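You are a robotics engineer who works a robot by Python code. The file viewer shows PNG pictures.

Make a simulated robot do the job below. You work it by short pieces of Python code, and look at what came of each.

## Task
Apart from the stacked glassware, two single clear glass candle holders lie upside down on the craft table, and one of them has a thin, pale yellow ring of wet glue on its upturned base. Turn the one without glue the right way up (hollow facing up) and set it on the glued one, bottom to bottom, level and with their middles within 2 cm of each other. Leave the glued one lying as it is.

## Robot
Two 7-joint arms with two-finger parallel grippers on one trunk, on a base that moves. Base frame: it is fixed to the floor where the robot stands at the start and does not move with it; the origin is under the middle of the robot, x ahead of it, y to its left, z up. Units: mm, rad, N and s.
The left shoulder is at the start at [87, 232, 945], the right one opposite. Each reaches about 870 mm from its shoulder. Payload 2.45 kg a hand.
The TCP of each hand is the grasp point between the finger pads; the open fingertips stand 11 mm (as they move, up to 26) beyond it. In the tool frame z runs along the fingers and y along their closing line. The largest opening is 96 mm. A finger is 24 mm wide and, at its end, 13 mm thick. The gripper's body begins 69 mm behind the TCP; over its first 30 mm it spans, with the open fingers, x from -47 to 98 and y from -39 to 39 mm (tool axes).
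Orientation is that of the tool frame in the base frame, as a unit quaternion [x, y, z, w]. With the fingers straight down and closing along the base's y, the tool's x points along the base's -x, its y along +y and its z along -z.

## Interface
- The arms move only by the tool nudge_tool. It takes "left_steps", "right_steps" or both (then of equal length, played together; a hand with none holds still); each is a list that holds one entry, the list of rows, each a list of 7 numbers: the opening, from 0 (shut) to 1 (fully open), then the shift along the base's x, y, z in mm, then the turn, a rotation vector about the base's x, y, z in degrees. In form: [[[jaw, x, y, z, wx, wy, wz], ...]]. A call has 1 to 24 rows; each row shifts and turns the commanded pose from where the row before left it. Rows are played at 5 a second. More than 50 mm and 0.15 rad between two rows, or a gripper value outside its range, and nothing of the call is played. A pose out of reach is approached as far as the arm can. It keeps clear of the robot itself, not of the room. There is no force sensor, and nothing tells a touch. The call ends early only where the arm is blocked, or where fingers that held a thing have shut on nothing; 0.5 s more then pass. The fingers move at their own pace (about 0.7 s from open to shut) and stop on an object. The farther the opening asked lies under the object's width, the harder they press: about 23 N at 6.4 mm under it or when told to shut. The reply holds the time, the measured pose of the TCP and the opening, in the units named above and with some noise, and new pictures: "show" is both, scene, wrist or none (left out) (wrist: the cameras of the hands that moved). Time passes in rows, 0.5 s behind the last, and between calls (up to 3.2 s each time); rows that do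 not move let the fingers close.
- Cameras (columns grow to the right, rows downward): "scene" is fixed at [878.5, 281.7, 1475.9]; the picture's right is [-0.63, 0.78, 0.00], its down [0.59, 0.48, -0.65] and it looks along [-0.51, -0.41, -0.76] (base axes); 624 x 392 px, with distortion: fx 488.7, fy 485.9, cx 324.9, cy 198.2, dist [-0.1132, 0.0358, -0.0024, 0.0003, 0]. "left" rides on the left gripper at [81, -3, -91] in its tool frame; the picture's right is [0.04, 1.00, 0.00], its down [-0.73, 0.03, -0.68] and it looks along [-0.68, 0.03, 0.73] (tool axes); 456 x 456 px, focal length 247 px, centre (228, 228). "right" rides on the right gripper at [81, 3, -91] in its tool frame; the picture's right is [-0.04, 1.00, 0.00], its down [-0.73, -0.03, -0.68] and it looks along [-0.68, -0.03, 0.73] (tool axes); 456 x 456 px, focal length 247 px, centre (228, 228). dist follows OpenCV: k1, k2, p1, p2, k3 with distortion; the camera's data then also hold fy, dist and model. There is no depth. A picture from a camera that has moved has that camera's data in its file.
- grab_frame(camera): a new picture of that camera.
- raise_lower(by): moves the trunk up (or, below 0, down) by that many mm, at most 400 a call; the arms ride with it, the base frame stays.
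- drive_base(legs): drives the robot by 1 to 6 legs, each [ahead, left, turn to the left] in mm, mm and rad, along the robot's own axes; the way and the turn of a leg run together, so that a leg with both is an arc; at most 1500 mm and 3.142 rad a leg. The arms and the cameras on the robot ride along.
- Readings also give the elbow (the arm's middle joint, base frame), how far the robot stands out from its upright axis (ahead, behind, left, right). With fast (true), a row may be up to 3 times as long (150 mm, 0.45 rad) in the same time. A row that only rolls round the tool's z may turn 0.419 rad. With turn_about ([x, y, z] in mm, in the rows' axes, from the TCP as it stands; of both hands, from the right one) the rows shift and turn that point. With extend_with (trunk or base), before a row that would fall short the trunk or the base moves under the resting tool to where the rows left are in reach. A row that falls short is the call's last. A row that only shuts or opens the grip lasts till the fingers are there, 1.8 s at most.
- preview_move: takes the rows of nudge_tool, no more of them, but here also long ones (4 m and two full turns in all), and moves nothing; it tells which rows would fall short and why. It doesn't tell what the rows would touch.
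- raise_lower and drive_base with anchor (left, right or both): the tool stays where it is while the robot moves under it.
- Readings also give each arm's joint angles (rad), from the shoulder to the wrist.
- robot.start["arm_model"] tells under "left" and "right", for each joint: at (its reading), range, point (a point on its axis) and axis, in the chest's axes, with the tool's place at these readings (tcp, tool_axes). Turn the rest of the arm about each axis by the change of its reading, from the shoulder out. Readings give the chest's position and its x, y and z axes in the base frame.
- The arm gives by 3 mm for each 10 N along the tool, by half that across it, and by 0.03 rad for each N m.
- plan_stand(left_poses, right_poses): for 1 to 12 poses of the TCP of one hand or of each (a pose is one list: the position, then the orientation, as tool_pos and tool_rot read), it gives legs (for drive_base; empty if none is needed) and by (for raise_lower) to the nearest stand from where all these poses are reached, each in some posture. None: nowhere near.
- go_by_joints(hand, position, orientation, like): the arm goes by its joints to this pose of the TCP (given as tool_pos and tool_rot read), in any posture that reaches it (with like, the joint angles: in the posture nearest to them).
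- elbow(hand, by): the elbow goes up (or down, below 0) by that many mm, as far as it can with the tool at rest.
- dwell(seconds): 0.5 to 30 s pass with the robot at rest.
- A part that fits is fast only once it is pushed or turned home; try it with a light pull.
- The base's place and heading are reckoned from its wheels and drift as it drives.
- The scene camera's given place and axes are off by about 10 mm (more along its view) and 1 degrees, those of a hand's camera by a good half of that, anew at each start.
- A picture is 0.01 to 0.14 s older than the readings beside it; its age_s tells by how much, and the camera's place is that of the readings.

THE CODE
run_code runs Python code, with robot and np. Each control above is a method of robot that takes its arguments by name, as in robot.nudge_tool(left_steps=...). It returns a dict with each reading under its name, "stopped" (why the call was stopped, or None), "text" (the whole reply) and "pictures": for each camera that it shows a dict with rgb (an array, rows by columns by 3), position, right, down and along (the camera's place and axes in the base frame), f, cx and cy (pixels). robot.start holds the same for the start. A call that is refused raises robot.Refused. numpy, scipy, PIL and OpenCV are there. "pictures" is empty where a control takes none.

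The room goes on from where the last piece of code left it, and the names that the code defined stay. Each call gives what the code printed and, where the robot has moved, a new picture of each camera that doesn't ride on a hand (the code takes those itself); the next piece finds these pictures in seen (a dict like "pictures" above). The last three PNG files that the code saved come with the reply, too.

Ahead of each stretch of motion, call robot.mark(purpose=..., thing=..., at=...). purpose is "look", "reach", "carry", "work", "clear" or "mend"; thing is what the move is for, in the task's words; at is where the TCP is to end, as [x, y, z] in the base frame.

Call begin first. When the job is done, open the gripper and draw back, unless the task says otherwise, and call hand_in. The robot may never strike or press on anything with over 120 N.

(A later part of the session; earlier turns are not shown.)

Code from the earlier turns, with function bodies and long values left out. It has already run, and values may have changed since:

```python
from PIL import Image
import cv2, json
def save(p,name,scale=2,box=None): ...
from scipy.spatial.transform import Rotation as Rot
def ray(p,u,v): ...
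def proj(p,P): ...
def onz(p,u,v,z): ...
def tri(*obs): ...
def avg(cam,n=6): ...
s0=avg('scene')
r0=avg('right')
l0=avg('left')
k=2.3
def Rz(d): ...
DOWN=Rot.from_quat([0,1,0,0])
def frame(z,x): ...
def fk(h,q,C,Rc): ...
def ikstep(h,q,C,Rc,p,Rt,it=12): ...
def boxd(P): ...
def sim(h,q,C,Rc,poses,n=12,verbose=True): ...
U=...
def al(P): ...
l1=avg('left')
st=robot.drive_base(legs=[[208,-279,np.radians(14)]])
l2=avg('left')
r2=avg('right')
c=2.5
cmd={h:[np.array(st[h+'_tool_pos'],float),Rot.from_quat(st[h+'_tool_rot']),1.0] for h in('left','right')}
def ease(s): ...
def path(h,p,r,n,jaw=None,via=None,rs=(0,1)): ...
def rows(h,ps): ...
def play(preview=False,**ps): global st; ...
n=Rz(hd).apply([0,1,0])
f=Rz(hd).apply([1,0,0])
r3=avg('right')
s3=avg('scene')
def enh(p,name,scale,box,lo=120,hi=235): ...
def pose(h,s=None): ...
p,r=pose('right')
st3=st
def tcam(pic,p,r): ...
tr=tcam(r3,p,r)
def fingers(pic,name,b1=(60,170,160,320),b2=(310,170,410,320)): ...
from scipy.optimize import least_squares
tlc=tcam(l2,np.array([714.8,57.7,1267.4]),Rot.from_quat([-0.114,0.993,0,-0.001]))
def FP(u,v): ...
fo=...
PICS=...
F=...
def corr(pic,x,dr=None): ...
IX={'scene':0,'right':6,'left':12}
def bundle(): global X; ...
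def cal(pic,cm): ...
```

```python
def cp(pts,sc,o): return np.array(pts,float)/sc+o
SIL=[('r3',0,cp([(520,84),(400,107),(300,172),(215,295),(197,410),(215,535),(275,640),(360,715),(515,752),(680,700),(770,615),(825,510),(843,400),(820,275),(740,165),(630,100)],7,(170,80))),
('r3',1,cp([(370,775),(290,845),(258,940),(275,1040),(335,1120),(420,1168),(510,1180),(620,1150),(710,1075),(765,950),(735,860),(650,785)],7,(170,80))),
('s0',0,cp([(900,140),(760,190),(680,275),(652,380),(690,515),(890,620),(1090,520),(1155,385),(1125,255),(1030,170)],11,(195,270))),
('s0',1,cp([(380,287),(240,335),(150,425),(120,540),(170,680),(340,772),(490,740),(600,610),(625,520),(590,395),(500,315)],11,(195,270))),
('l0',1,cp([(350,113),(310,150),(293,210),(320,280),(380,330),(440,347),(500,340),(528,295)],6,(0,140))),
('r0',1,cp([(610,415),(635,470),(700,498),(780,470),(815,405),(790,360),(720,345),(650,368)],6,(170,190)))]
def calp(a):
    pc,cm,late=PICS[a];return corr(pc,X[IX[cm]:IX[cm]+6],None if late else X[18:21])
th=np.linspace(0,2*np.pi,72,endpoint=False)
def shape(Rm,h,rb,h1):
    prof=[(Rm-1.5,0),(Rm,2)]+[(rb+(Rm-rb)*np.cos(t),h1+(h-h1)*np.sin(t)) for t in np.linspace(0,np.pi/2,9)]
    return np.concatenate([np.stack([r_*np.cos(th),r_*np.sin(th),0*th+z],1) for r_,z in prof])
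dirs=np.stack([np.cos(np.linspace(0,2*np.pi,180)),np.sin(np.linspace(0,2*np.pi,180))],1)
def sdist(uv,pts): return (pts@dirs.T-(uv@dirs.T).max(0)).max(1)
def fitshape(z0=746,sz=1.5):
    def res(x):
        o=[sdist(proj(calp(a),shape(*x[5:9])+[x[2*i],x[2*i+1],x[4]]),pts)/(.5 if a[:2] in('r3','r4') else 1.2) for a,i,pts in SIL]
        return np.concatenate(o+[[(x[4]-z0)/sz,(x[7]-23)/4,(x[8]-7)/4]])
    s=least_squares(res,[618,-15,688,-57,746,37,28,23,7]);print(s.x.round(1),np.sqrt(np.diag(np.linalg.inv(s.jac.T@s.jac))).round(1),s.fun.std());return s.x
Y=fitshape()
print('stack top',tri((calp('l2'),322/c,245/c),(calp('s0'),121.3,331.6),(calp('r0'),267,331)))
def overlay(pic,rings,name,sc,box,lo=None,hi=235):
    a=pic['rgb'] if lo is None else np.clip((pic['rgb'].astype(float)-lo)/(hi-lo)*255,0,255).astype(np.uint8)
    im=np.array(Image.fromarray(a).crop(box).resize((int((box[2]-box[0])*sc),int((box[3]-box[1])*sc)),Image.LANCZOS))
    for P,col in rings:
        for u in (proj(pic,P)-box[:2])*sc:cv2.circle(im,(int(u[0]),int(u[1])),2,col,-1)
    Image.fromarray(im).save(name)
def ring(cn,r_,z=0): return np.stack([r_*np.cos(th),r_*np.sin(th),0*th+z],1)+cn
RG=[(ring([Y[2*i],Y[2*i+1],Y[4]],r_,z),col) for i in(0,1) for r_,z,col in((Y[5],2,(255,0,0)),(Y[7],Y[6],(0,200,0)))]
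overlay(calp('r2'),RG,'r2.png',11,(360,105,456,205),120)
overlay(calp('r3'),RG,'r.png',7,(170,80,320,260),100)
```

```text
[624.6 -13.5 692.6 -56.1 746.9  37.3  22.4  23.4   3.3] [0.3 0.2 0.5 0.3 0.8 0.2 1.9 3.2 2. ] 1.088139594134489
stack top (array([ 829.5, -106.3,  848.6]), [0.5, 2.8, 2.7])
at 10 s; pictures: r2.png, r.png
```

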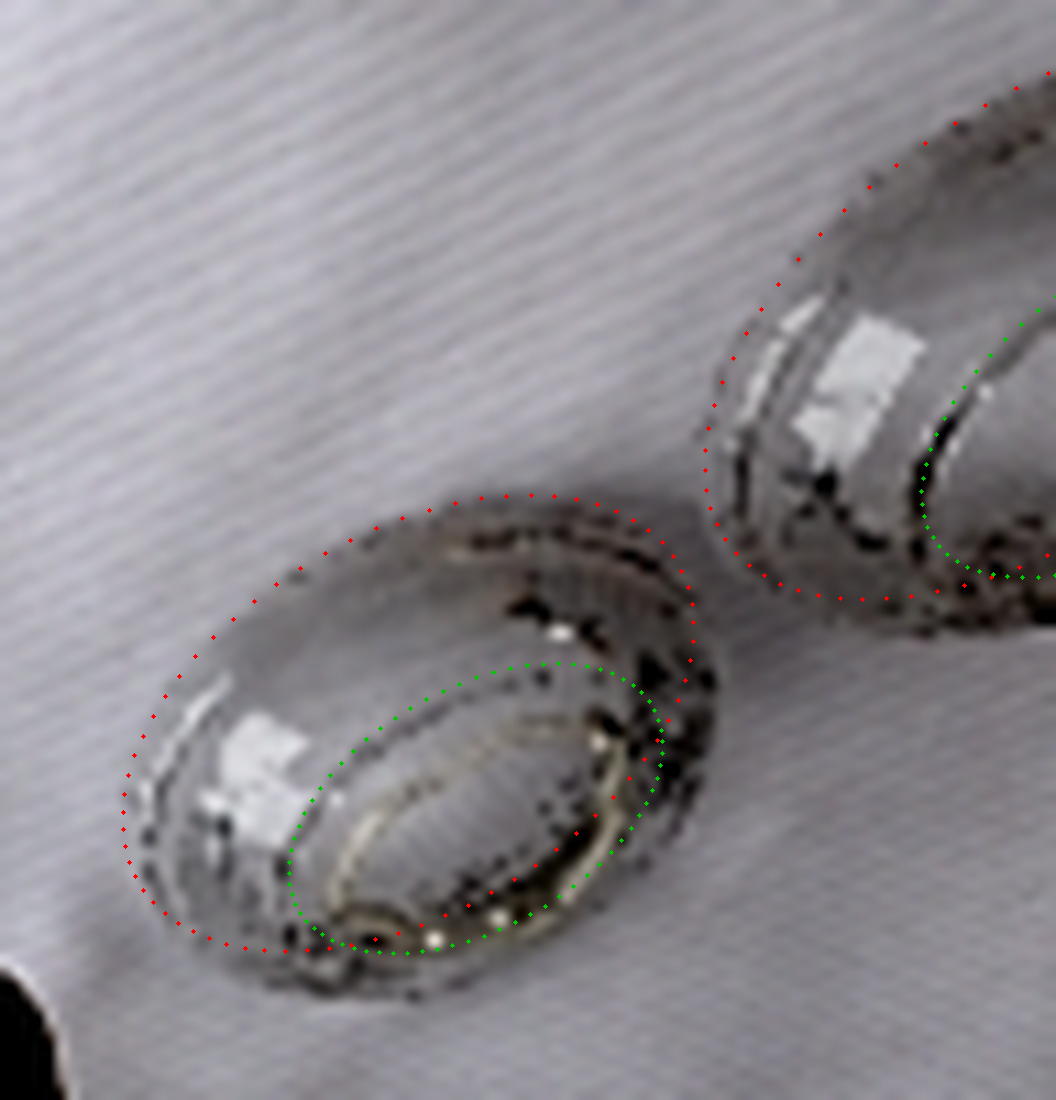

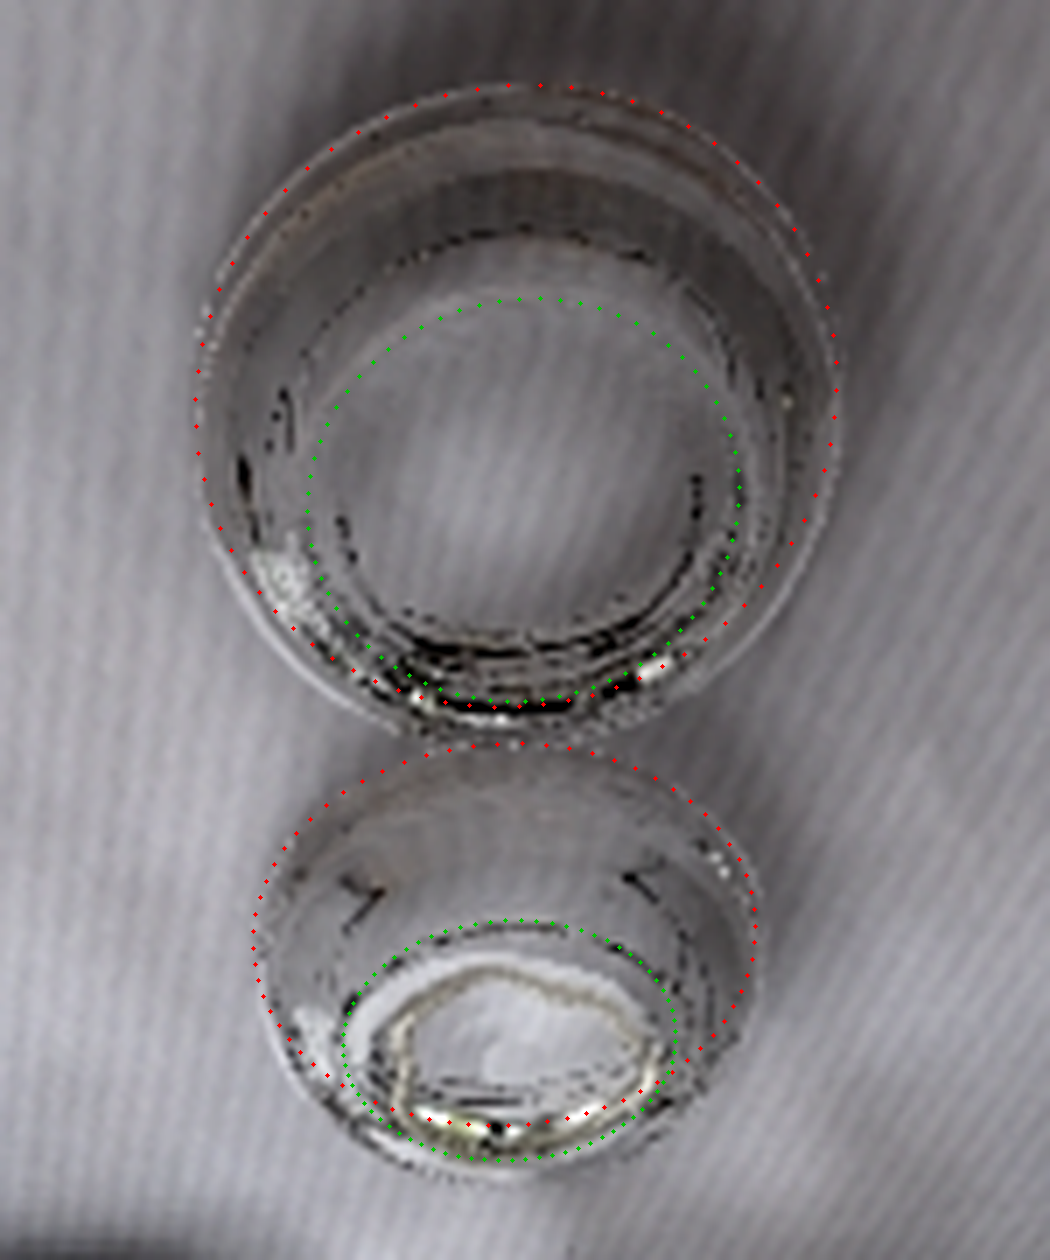

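```python
def sync(*hs):
    for h in hs: cmd[h][0],cmd[h][1]=pose(h)
sync('right')
robot.mark(purpose='reach',thing='candle holder without glue',at=[624.6,-13.5,766])
play(right=path('right',[624.6,-13.5,797],Rz(-31)*DOWN,6,jaw=.875,via=[[623,-14,835]]))
r4=avg('right');st4=st;PICS['r4']=(r4,'right',1)
overlay(calp('r4'),RG,'r.png',2.5,(0,0,456,456));fingers(r4,'f.png',(80,140,180,290),(290,140,390,290));enh(r4,'r2.png',6,(150,110,320,320),80,220)
```

```text
stopped None
t: 12.8
left_tool_pos: [713.3, 61.4, 1267.2]
left_tool_rot: [-0.114, 0.993, 0.0, -0.001]
left_opening: 96.2
left_joint angles: [2.075, 0.527, -1.466, 1.234, 1.862, -2.012, 0.796]
left_elbow: [455.6, 185.2, 1330.8]
right_tool_pos: [624.3, -14.6, 800.5]
right_tool_rot: [0.266, 0.964, -0.001, 0.001]
right_opening: 83.9
right_joint angles: [1.311, -0.138, -1.752, 1.237, -1.812, 1.349, -0.946]
right_elbow: [614.8, -326.8, 1085.7]
right joints allow a turn about the tool's z of: [4.363, -1.92]
trunk travel left (down, up): [-358.0, 209.0]
robot x, y, heading: [242.7, -255.5, 0.227]
stands out: [583.0, 303.0, 454.0, 293.0]
chest position: [256.3, -248.8, 1190.4]
chest axes: [[0.9734, 0.2253, -0.041], [-0.2256, 0.9742, -0.002], [0.0395, 0.0112, 0.9992]]
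left err [-1.5  3.7 -0.2] [0. 0. 0.]
right err [-0.3 -1.1  3.5] [-0.14 -0.08  0.15]
at 13 s; pictures: scene, r.png, f.png, r2.png
```

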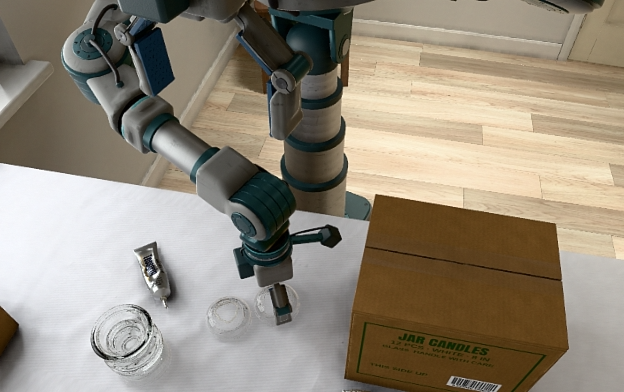

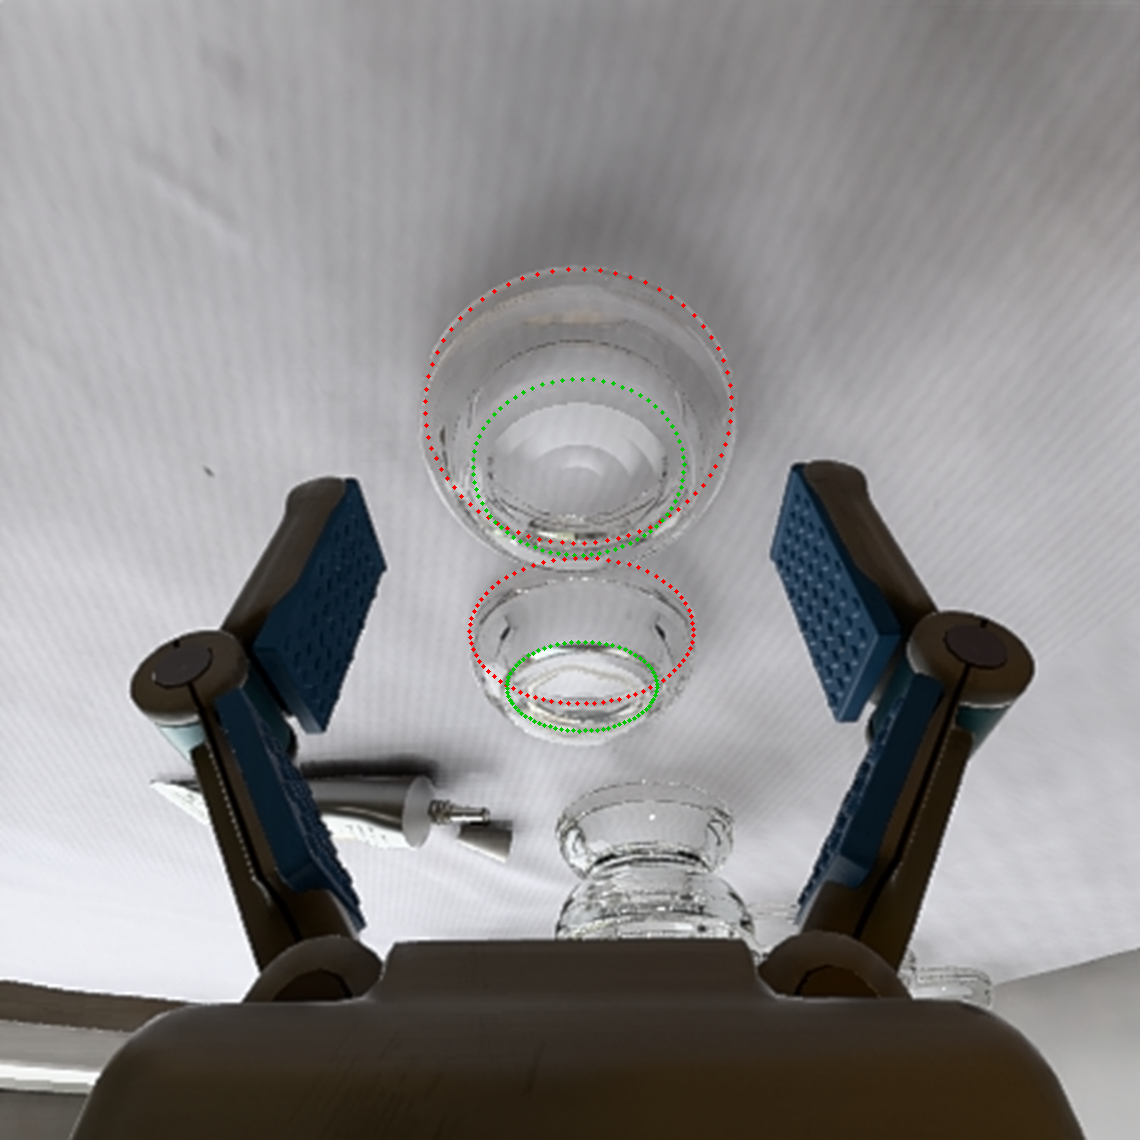

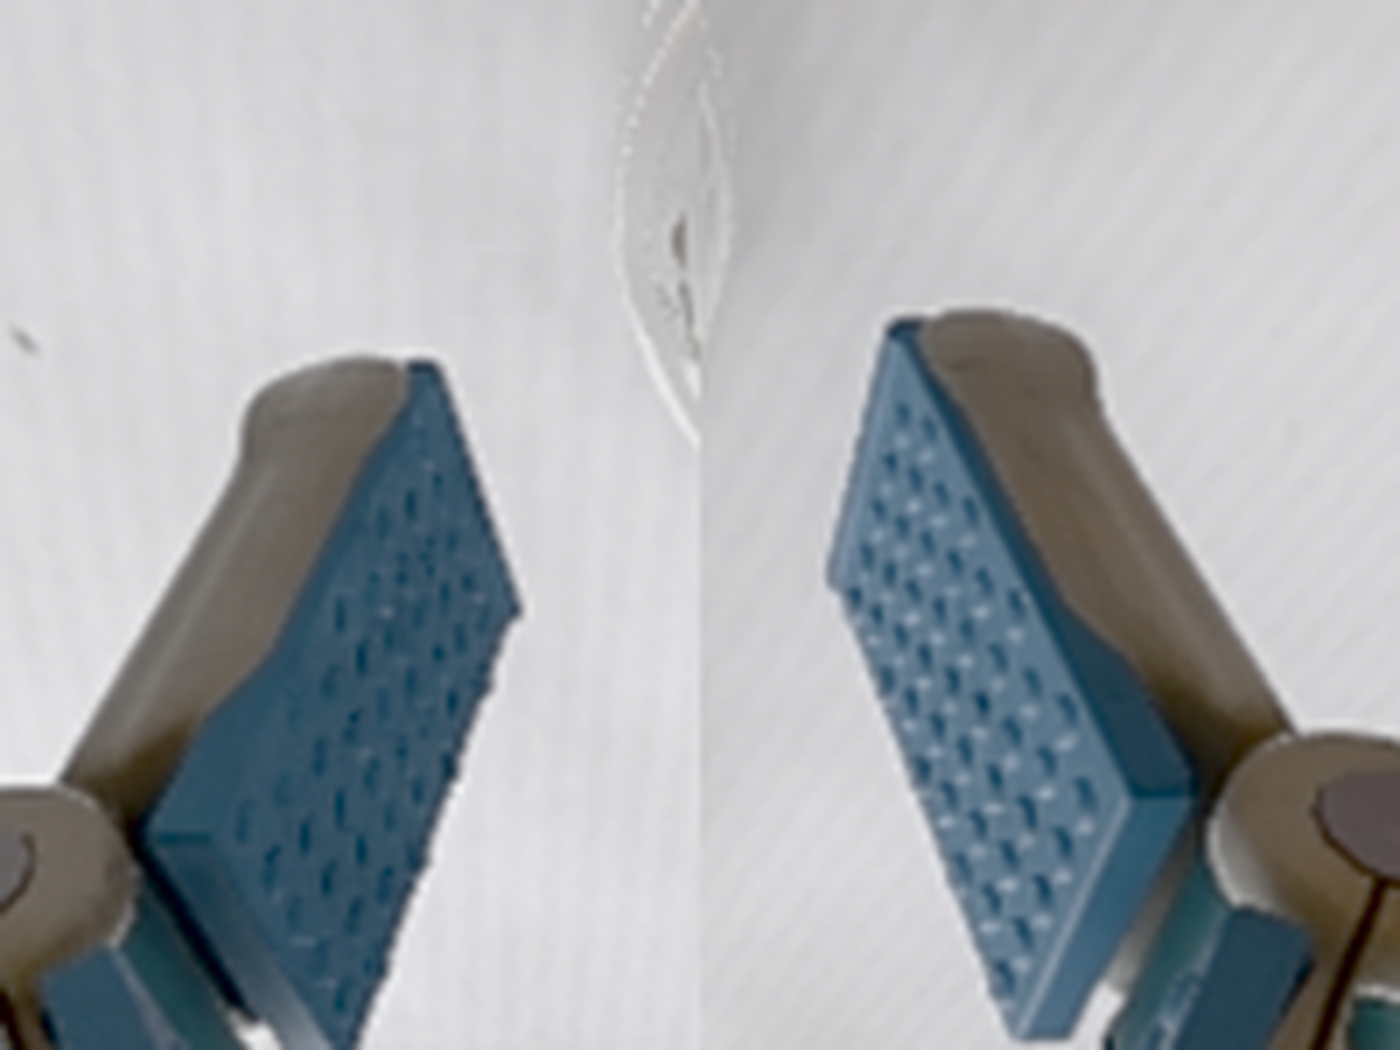

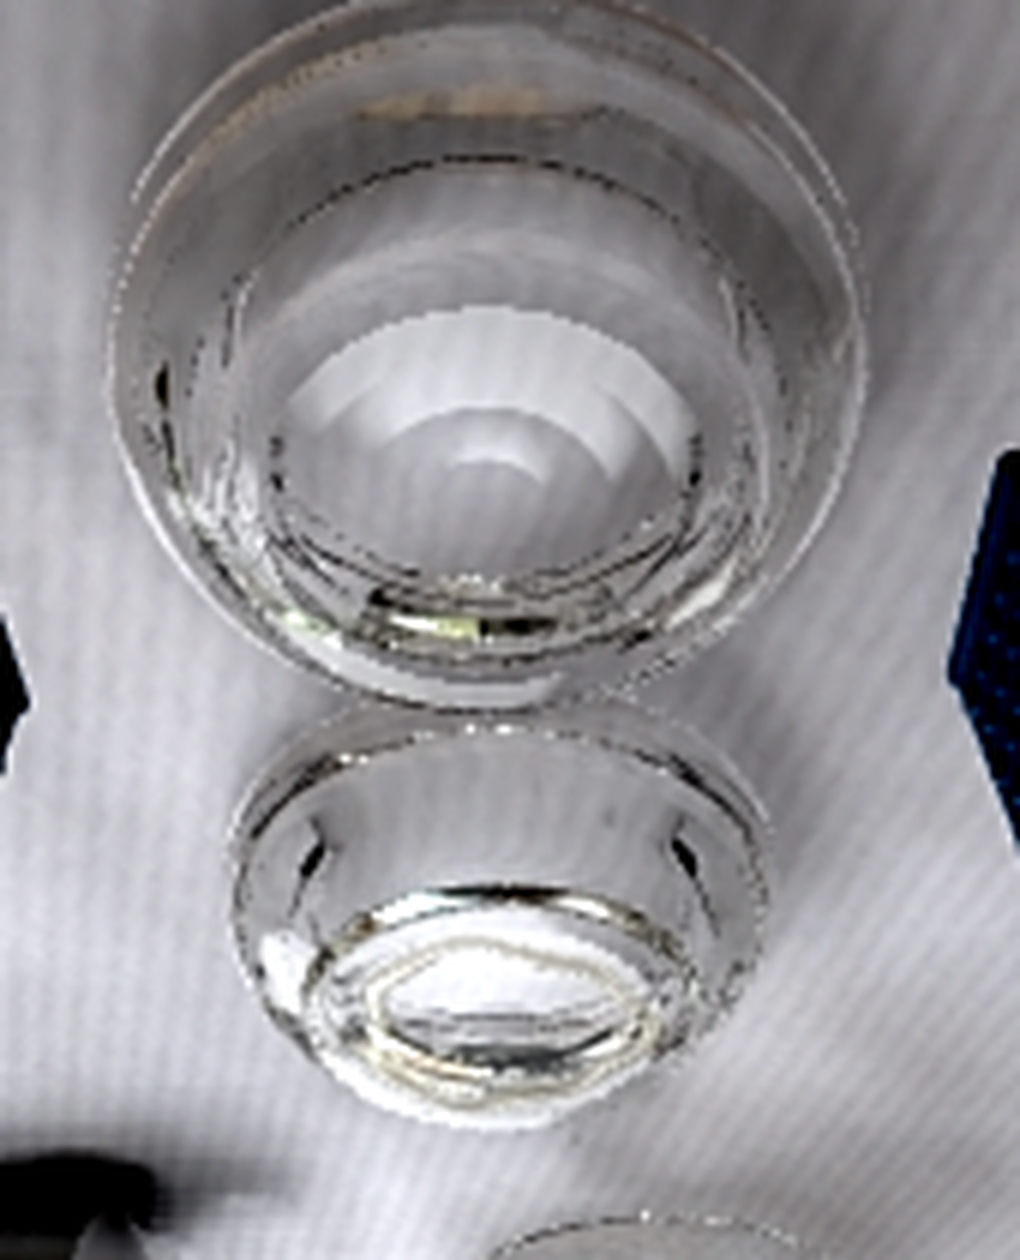

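```python
F['speck']['r4']=(80+24/7,140+340/7);F['tip']['r4']=(490/c,814/c);F['tc1']['r4']=(149/c,781/c)
del F['tc1']['r4']
bundle()
SIL+=[('r4',0,cp([(350,2),(235,72),(135,200),(110,370),(135,490),(210,600),(300,675),(480,716),(620,688),(730,622),(825,510),(868,370),(848,235),(760,92),(600,3)],6,(150,110))),
('r4',1,cp([(300,748),(228,860),(240,950),(300,1050),(390,1112),(490,1131),(610,1100),(730,1015),(772,880),(750,795),(680,730)],6,(150,110))),
('r2',1,cp([(530,492),(370,543),(225,635),(125,790),(160,915),(270,980),(410,1000),(560,935),(670,840),(718,700),(680,560)],11,(360,105)))]
Y=fitshape(X[28],1)
tcr=corr(tr,X[6:12])
ob=np.array([(80+438/7,140+364/7),(80+522/7,140+607/7),(80+209/7,140+840/7),(290+187/7,140+325/7),(290+126/7,140+578/7),(290+430/7,140+796/7),(290+318/7,140+1038/7)])
w,yt,yr,zt_,zr=X[21:26]
def G(dy,dz):return np.array([[a*w,s*(y-dy),z+dz] for s in(-1,1) for y,z in((yt,zt_),(yr,zr)) for a in(1,-1)])[[0,1,2,4,5,6,7]]
s=least_squares(lambda x:(proj(tcr,G(*x))-ob).ravel(),[6,4]);print(s.x,s.fun.std())
print('base centre',[onz(calp('r4'),150+495/6,110+497/6,z).round(1) for z in(768,770,772)])
```

```text
right finger rms 0.44
left finger rms 0.48
speck [ 583.1 -102.4  746.9] [0.7 0.6 0.4 0.7 0.2 0.7]
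tip [ 748.7 -138.4  765.7] [0.5 0.5 0.6 0.2 1.3 0.4 0.8]
sbox [ 931.  -313.3  748.6] [0.4 0.6 1.2 0.3 0.4 0.6]
sboxfar [1055.2 -250.5  743.3] [0.5 0.5 0.8]
tc1 [ 672.4 -271.5  747.9] [0.3 0.7 0.8]
tc2 [ 710.7 -287.8  748.2] [0.2 0.2]
bn [489.1  66.2 965.6] [0.4 0.3]
bf [651.3 148.8 965.3] [0.4 0.9 0.6 0.3]
bs [570.  108.3 967.8] [0.4 0.5]
bfl [541.4 365.2 970.2] [0.1 0.1]
snuf [702.9 544.7 758. ] [0.2 0.2]
tea1 [729.1 314.5 758.8] [0.1 0.1]
tea2 [711.5 264.9 757.5] [0.2 0.2]
light [653.6 383.2 757.4] [0.2 0.1]
cap [ 791.5 -175.7  752.7] [0.6 1.3 0.5 1.1 0.9 0.6]
[11.3   1.3   3.66 -0.09 -0.09 -0.53] +- [2.9  3.35 2.47 0.26 0.21 0.18]
[-0.21 -4.43  6.65 -0.73 -0.24  0.09] +- [0.35 0.56 1.24 0.14 0.15 0.09]
[-1.83  0.03 13.2  -0.38  0.   -0.73] +- [0.25 0.53 1.18 0.09 0.11 0.09]
[ 2.41 -2.8  -0.01] +- [0.79 1.4  0.11]
[ 11.5   47.84  49.41  10.8  -30.83] +- [0.14 0.44 0.48 0.69 0.8 ]
[ 583.08 -102.36  746.94] +- [0.67 0.81 1.17]
[624.  -13.3 692.1 -55.4 748.5  37.1  26.1  18.2   2. ] [0.2 0.1 0.3 0.2 0.5 0.2 1.1 2.1 1.2] 1.2020823919240349
[6.00549759 5.10216805] 0.4428226692901133
base centre [array([626.8, -14.2, 768. ]), array([625.6, -13.4, 770. ]), array([624.4, -12.6, 772. ])]
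at 13 s; pictures: none, as the robot has not moved
```

```python
sync('right')
ps=path('right',[624.2,-13.4,767.4],None,5)
ps+=[[ps[-1][0],ps[-1][1],.875],[ps[-1][0],ps[-1][1],.62],[ps[-1][0],ps[-1][1],.62]]
play(right=ps)
r5=avg('right');st5=st
RG=[(ring([Y[2*i],Y[2*i+1],Y[4]],r_,z),col) for i in(0,1) for r_,z,col in((Y[5],2,(255,0,0)),)]
overlay(cal(r5,'right'),RG,'r.png',4.5,(100,110,360,370));save(avg('scene'),'s.png',7,(180,220,340,360))
```

```text
stopped None
t: 15.1
left_tool_pos: [713.2, 61.6, 1267.2]
left_tool_rot: [-0.114, 0.993, 0.0, -0.001]
left_opening: 96.2
left_joint angles: [2.075, 0.527, -1.466, 1.234, 1.861, -2.012, 0.796]
left_elbow: [455.6, 185.2, 1330.8]
right_tool_pos: [625.1, -14.4, 768.0]
right_tool_rot: [0.266, 0.964, -0.001, 0.001]
right_opening: 75.1
right_joint angles: [1.262, -0.162, -1.784, 1.161, -1.836, 1.3, -0.979]
right_elbow: [608.4, -317.7, 1073.5]
right joints allow a turn about the tool's z of: [4.363, -1.92]
trunk travel left (down, up): [-358.0, 209.0]
robot x, y, heading: [242.7, -255.5, 0.227]
stands out: [583.0, 303.0, 454.0, 294.0]
chest position: [256.1, -248.7, 1190.4]
chest axes: [[0.9734, 0.2253, -0.0409], [-0.2256, 0.9742, -0.0021], [0.0394, 0.0113, 0.9992]]
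left err [-1.6  3.9 -0.2] [0. 0. 0.]
right err [ 0.9 -1.   0.6] [0. 0. 0.]
at 15 s; pictures: scene, r.png, s.png
```

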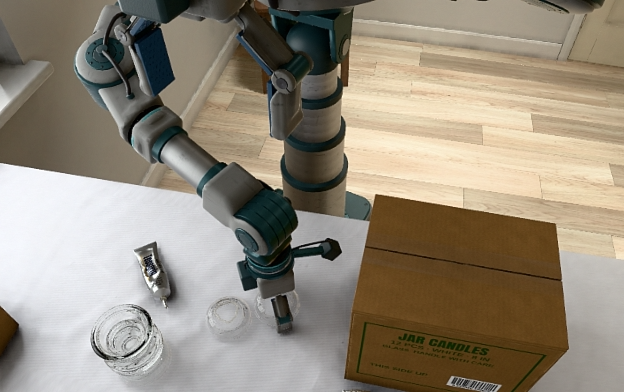

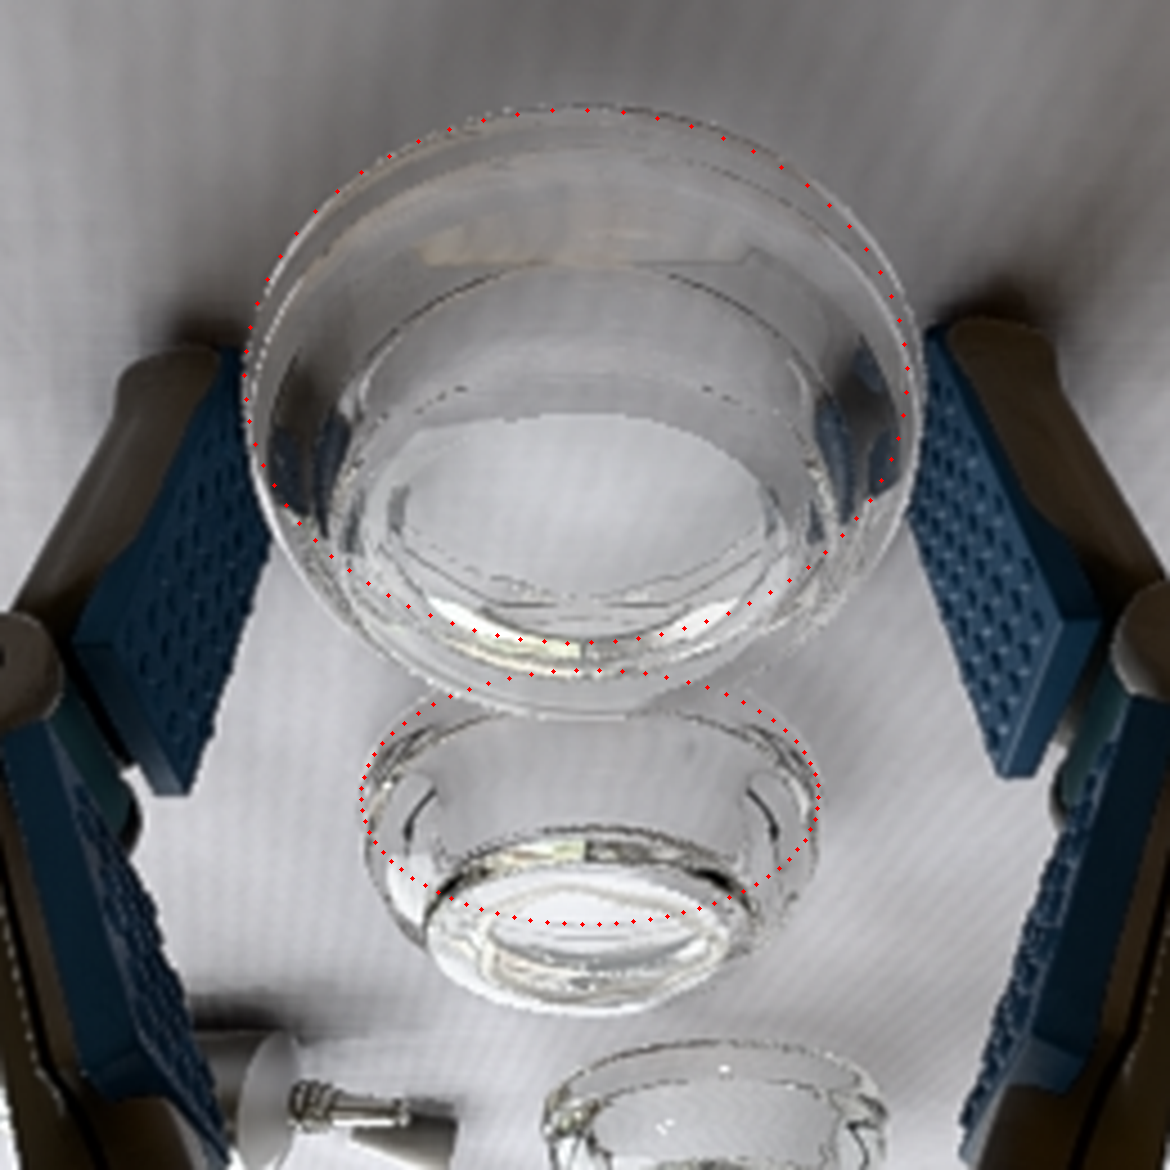

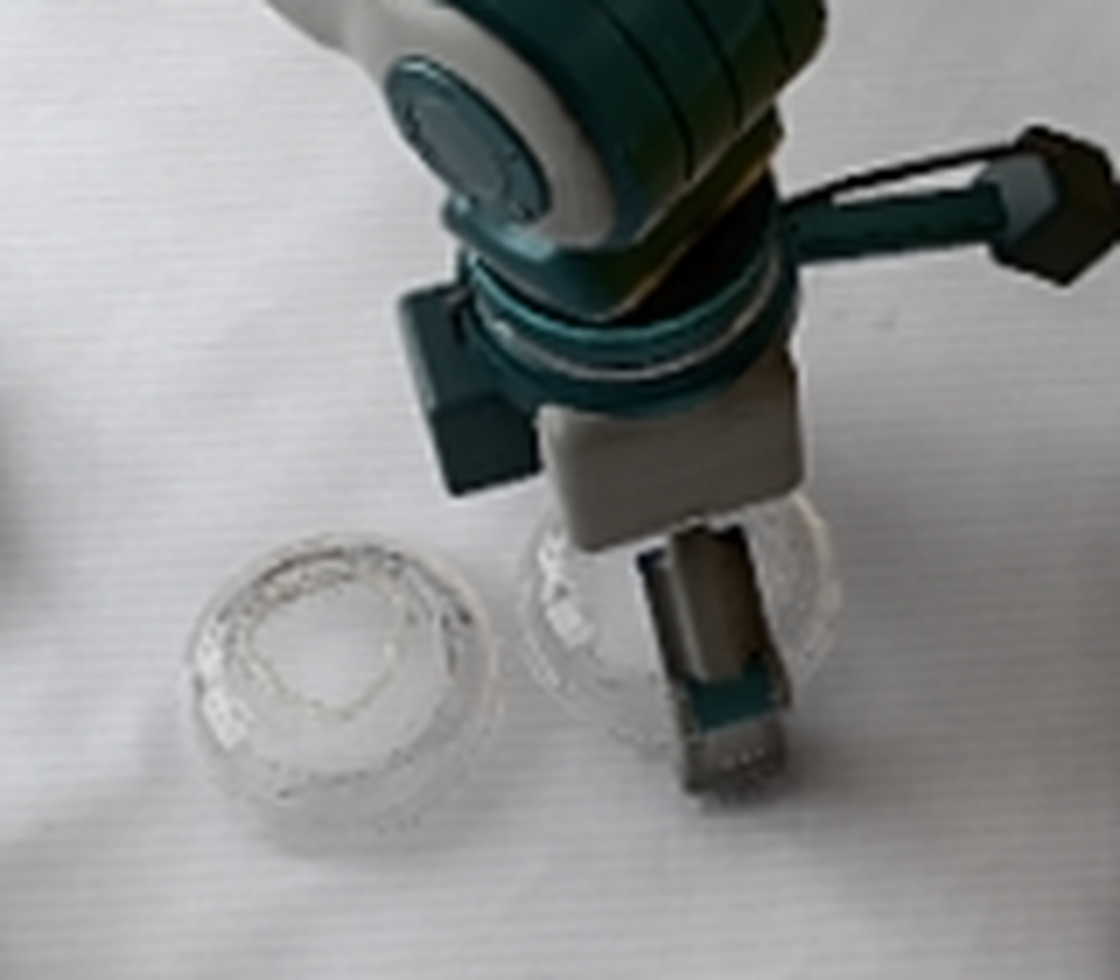

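```python
C=np.array(st['chest position']);Rc=np.array(st['chest axes']).T
H=np.array([630,-140,1090.])
for el in(0,15):
  N=n*np.cos(np.radians(el))+U*np.sin(np.radians(el));V=np.cross(f,N)
  for ro in(0,20):
    xr=-f*np.cos(np.radians(ro))+V*np.sin(np.radians(ro));xl=V*np.cos(np.radians(ro))+f*np.sin(np.radians(ro))
    print(el,ro)
    sim('right',st['right_joint angles'],C,Rc,[([625,-20,830],cmd['right'][1]),(H,frame(N,xr))])
    for sg,yaw in((1,103+ro),(-1,-77+ro)):
        sim('left',st['left_joint angles'],C,Rc,[(H+110*N,frame(-N,sg*xl)),(H+20*N,frame(-N,sg*xl)),([692,-55,795],Rz(yaw)*DOWN)])
robot.mark(purpose='carry',thing='candle holder without glue',at=H.tolist())
play(right=path('right',cmd['right'][0]+[-1,0,45],None,5))
r6=avg('right');save(np.concatenate([r5['rgb'][110:330,120:340],r6['rgb'][110:330,120:340]],1),'r.png',3.3)
```

```text
0 0
   right [625 -20 830] q [ 1.36 -0.12 -1.72  1.28 -1.78  1.39 -0.94] err 0.000 elb [ 624. -331. 1102.] box 124
   right [ 630. -140. 1090.] q [ 0.88  0.76 -1.    2.07 -0.9   0.52 -2.63] err 0.001 elb [ 576. -636. 1025.] box 139
   left [ 605.  -33. 1090.] q [ 0.9   1.18 -1.03  2.03  2.86 -0.79  1.57] err 0.000 elb [ 273.  309. 1099.] box 127
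   left [ 626. -121. 1090.] q [ 1.01  0.98 -1.16  2.08  2.7  -0.56  1.7 ] err 0.000 elb [ 335.  285. 1078.] box 117
   left [692 -55 795] q [ 1.61  0.36 -2.14  1.56  1.57 -1.    2.78] err 0.000 elb [ 518.  149. 1173.] box 130
   left [ 605.  -33. 1090.] q [ 0.76  1.14 -0.86  2.03  2.75 -0.82 -1.48] err 0.000 elb [ 271.  303. 1079.] box 120
   left [ 626. -121. 1090.] q [ 0.9   0.95 -1.02  2.08  2.56 -0.6  -1.32] err 0.000 elb [ 332.  278. 1057.] box 100
   left [692 -55 795] q [ 1.46  0.43 -1.92  1.56  1.43 -1.16 -0.38] err 0.000 elb [ 503.  166. 1131.] box 115
0 20
   right [625 -20 830] q [ 1.36 -0.12 -1.72  1.28 -1.78  1.39 -0.94] err 0.000 elb [ 624. -331. 1102.] box 124
   right [ 630. -140. 1090.] q [ 0.84  0.74 -0.95  2.07 -0.95  0.55 -2.24] err 0.001 elb [ 572. -633. 1016.] box 139
   left [ 605.  -33. 1090.] q [ 0.87  1.17 -1.    2.03  2.84 -0.8   1.93] err 0.000 elb [ 273.  308. 1096.] box 127
   left [ 626. -121. 1090.] q [ 0.99  0.98 -1.13  2.08  2.68 -0.56  2.07] err 0.000 elb [ 335.  284. 1074.] box 114
   left [692 -55 795] q [ 1.85  0.12 -2.57  1.55  2.   -0.65  3.  ] err 0.008 elb [ 542.   82. 1246.] box 129
   left [ 605.  -33. 1090.] q [ 0.78  1.14 -0.88  2.03  2.77 -0.82 -1.14] err 0.001 elb [ 271.  304. 1081.] box 122
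   left [ 626. -121. 1090.] q [ 0.91  0.95 -1.04  2.08  2.58 -0.59 -0.99] err 0.000 elb [ 332.  279. 1060.] box 102
   left [692 -55 795] q [ 1.48  0.42 -1.95  1.56  1.44 -1.14 -0.03] err 0.000 elb [ 505.  164. 1136.] box 117
15 0
   right [625 -20 830] q [ 1.36 -0.12 -1.72  1.28 -1.78  1.39 -0.94] err 0.000 elb [ 624. -331. 1102.] box 124
   right [ 630. -140. 1090.] q [ 0.57  0.59 -0.75  2.   -0.76  0.63 -2.91] err 0.001 elb [ 529. -603.  947.] box 139
   left [ 606.  -36. 1118.] q [ 1.41  1.23 -1.39  2.08  2.67 -0.77  1.89] err 0.000 elb [ 286.  318. 1165.] box 186
   left [ 626. -121. 1095.] q [ 1.43  1.02 -1.5   2.12  2.51 -0.53  2.02] err 0.000 elb [ 353.  296. 1156.] box 186
   left [692 -55 795] q [ 1.69  0.3  -2.28  1.56  1.68 -0.89  2.77] err 0.000 elb [ 527.  133. 1198.] box 151
   left [ 606.  -36. 1118.] q [ 1.06  1.17 -0.98  2.08  2.48 -0.85 -1.08] err 0.000 elb [ 287.  312. 1122.] box 172
   left [ 626. -121. 1095.] q [ 1.13  0.97 -1.13  2.12  2.23 -0.66 -0.89] err 0.000 elb [ 350.  287. 1102.] box 140
   left [692 -55 795] q [ 1.38  0.45 -1.81  1.56  1.36 -1.24 -0.39] err 0.000 elb [ 495.  170. 1110.] box 103
15 20
   right [625 -20 830] q [ 1.36 -0.12 -1.72  1.28 -1.78  1.39 -0.94] err 0.000 elb [ 624. -331. 1102.] box 124
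   right [ 630. -140. 1090.] q [ 0.57  0.59 -0.75  2.   -0.77  0.63 -2.55] err 0.001 elb [ 528. -602.  947.] box 139
   left [ 606.  -36. 1118.] q [ 1.51  1.23 -1.51  2.08  2.72 -0.75  2.19] err 0.000 elb [ 286.  318. 1176.] box 186
   left [ 626. -121. 1095.] q [ 1.52  1.02 -1.59  2.12  2.6  -0.51  2.29] err 0.000 elb [ 355.  296. 1170.] box 186
   left [692 -55 795] q [ 1.84  0.12 -2.57  1.54  2.04 -0.66  2.96] err 0.024 elb [ 542.   82. 1244.] box 154
   left [ 606.  -36. 1118.] q [ 1.07  1.18 -0.99  2.08  2.49 -0.84 -0.74] err 0.001 elb [ 287.  312. 1124.] box 173
   left [ 626. -121. 1095.] q [ 1.15  0.98 -1.15  2.12  2.24 -0.65 -0.55] err 0.000 elb [ 350.  288. 1105.] box 143
   left [692 -55 795] q [ 1.39  0.44 -1.83  1.56  1.37 -1.23 -0.04] err 0.000 elb [ 496.  169. 1113.] box 105
stopped None
t: 16.6
left_tool_pos: [713.2, 61.6, 1267.2]
left_tool_rot: [-0.114, 0.993, 0.0, -0.001]
left_opening: 96.2
left_joint angles: [2.075, 0.527, -1.466, 1.234, 1.862, -2.012, 0.796]
left_elbow: [455.6, 185.2, 1330.8]
right_tool_pos: [624.6, -13.6, 812.6]
right_tool_rot: [0.266, 0.964, -0.002, 0.001]
right_opening: 69.1
right_joint angles: [1.332, -0.138, -1.74, 1.251, -1.796, 1.367, -0.939]
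right_elbow: [620.0, -325.4, 1094.3]
right joints allow a turn about the tool's z of: [4.363, -1.92]
trunk travel left (down, up): [-358.0, 209.0]
robot x, y, heading: [242.7, -255.5, 0.227]
stands out: [583.0, 303.0, 454.0, 293.0]
chest position: [256.3, -248.7, 1190.4]
chest axes: [[0.9734, 0.2253, -0.041], [-0.2255, 0.9742, -0.0021], [0.0395, 0.0113, 0.9992]]
left err [-1.6  3.9 -0.2] [0. 0. 0.]
right err [ 1.4 -0.2  0.2] [-0.11  0.03 -0.  ]
at 17 s; pictures: scene, r.png
```

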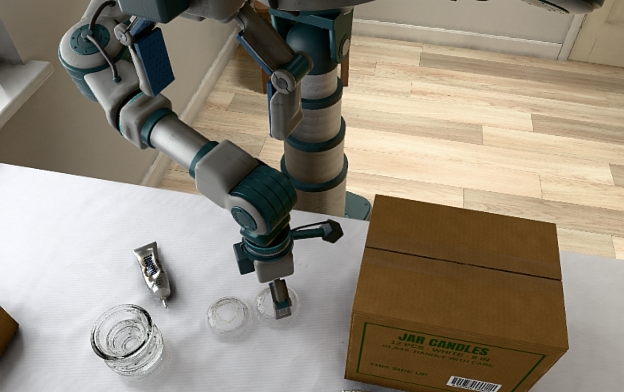

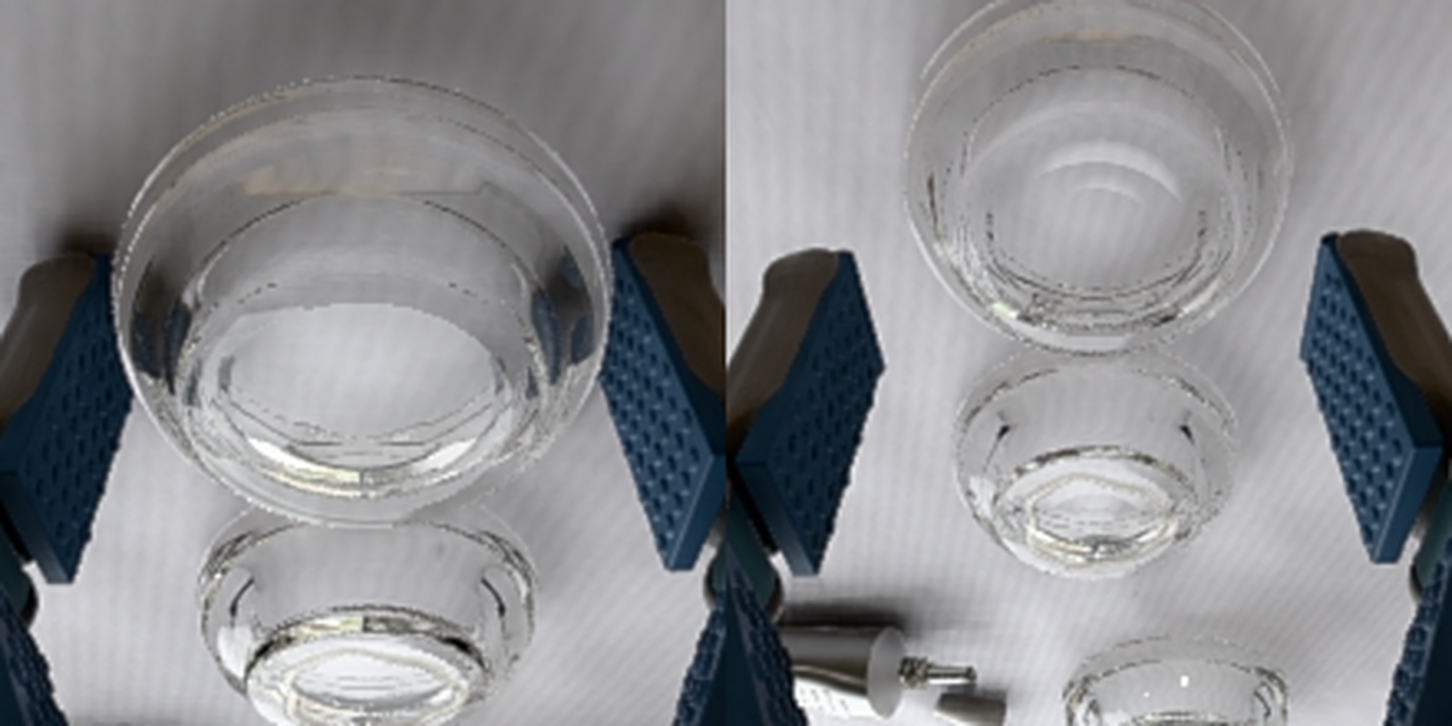

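```python
st6=st;PICS['r5']=(r5,'right',1);PICS['r6']=(r6,'right',1)
print(proj(calp('r5'),X[26:29]),proj(calp('r6'),X[26:29]))
fingers(r6,'f.png',(90,150,190,300),(280,150,380,300));enh(r6,'r2.png',6,(150,95,320,305),80,220)
overlay(calp('r6'),RG,'r.png',2.5,(0,0,456,456))
def dark(pic,uv,w=5):
    g=pic['rgb'].astype(float).mean(2);u,v=int(uv[0]),int(uv[1]);a=g[v-w:v+w+1,u-w:u+w+1];d=np.median(a)-a;d=np.clip(d-.35*d.max(),0,None)
    yy,xx=np.mgrid[v-w:v+w+1,u-w:u+w+1]+.5;return (float((d*xx).sum()/d.sum()),float((d*yy).sum()/d.sum())),d.max().round()
for a in('r0','r2','r3','r4','r5','r6','l1','s0'):print(a,proj(calp(a),X[26:29])[0].round(1),dark(PICS[a][0],proj(calp(a),X[26:29])[0]))
for a,s_ in(('r3',st3),('r4',st4),('r5',st5),('r6',st6)):print(a,tcam(PICS[a][0],*pose('right',s_))['position'].round(2))
```

```text
[[ 57.16850214 221.77302099]] [[ 89.42410091 179.60684755]]
r0 [270.1 221.8] ((270.30130293159607, 221.4185667752443), np.float64(18.0))
r2 [417.8  90.9] ((417.91329479768785, 91.84200385356455), np.float64(27.0))
r3 [130.4 156.8] ((130.80306453890694, 157.02379607400087), np.float64(41.0))
r4 [ 84.1 188.8] ((83.45428462127009, 188.75669472073452), np.float64(46.0))
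r5 [ 57.2 221.8] ((57.827490039840626, 220.6378486055777), np.float64(49.0))
r6 [ 89.4 179.6] ((90.88899688958008, 179.57299766718506), np.float64(45.0))
l1 [85.4 66.4] ((85.5, 67.33847311019181), np.float64(74.0))
s0 [255.9 260.3] ((255.7628152969894, 261.0394629780309), np.float64(22.0))
r3 [ 80.22   3.91 -91.1 ]
r4 [ 81.11   3.24 -90.5 ]
r5 [ 81.68   4.18 -91.01]
r6 [ 81.85   4.58 -90.56]
at 17 s; pictures: f.png, r2.png, r.png
```

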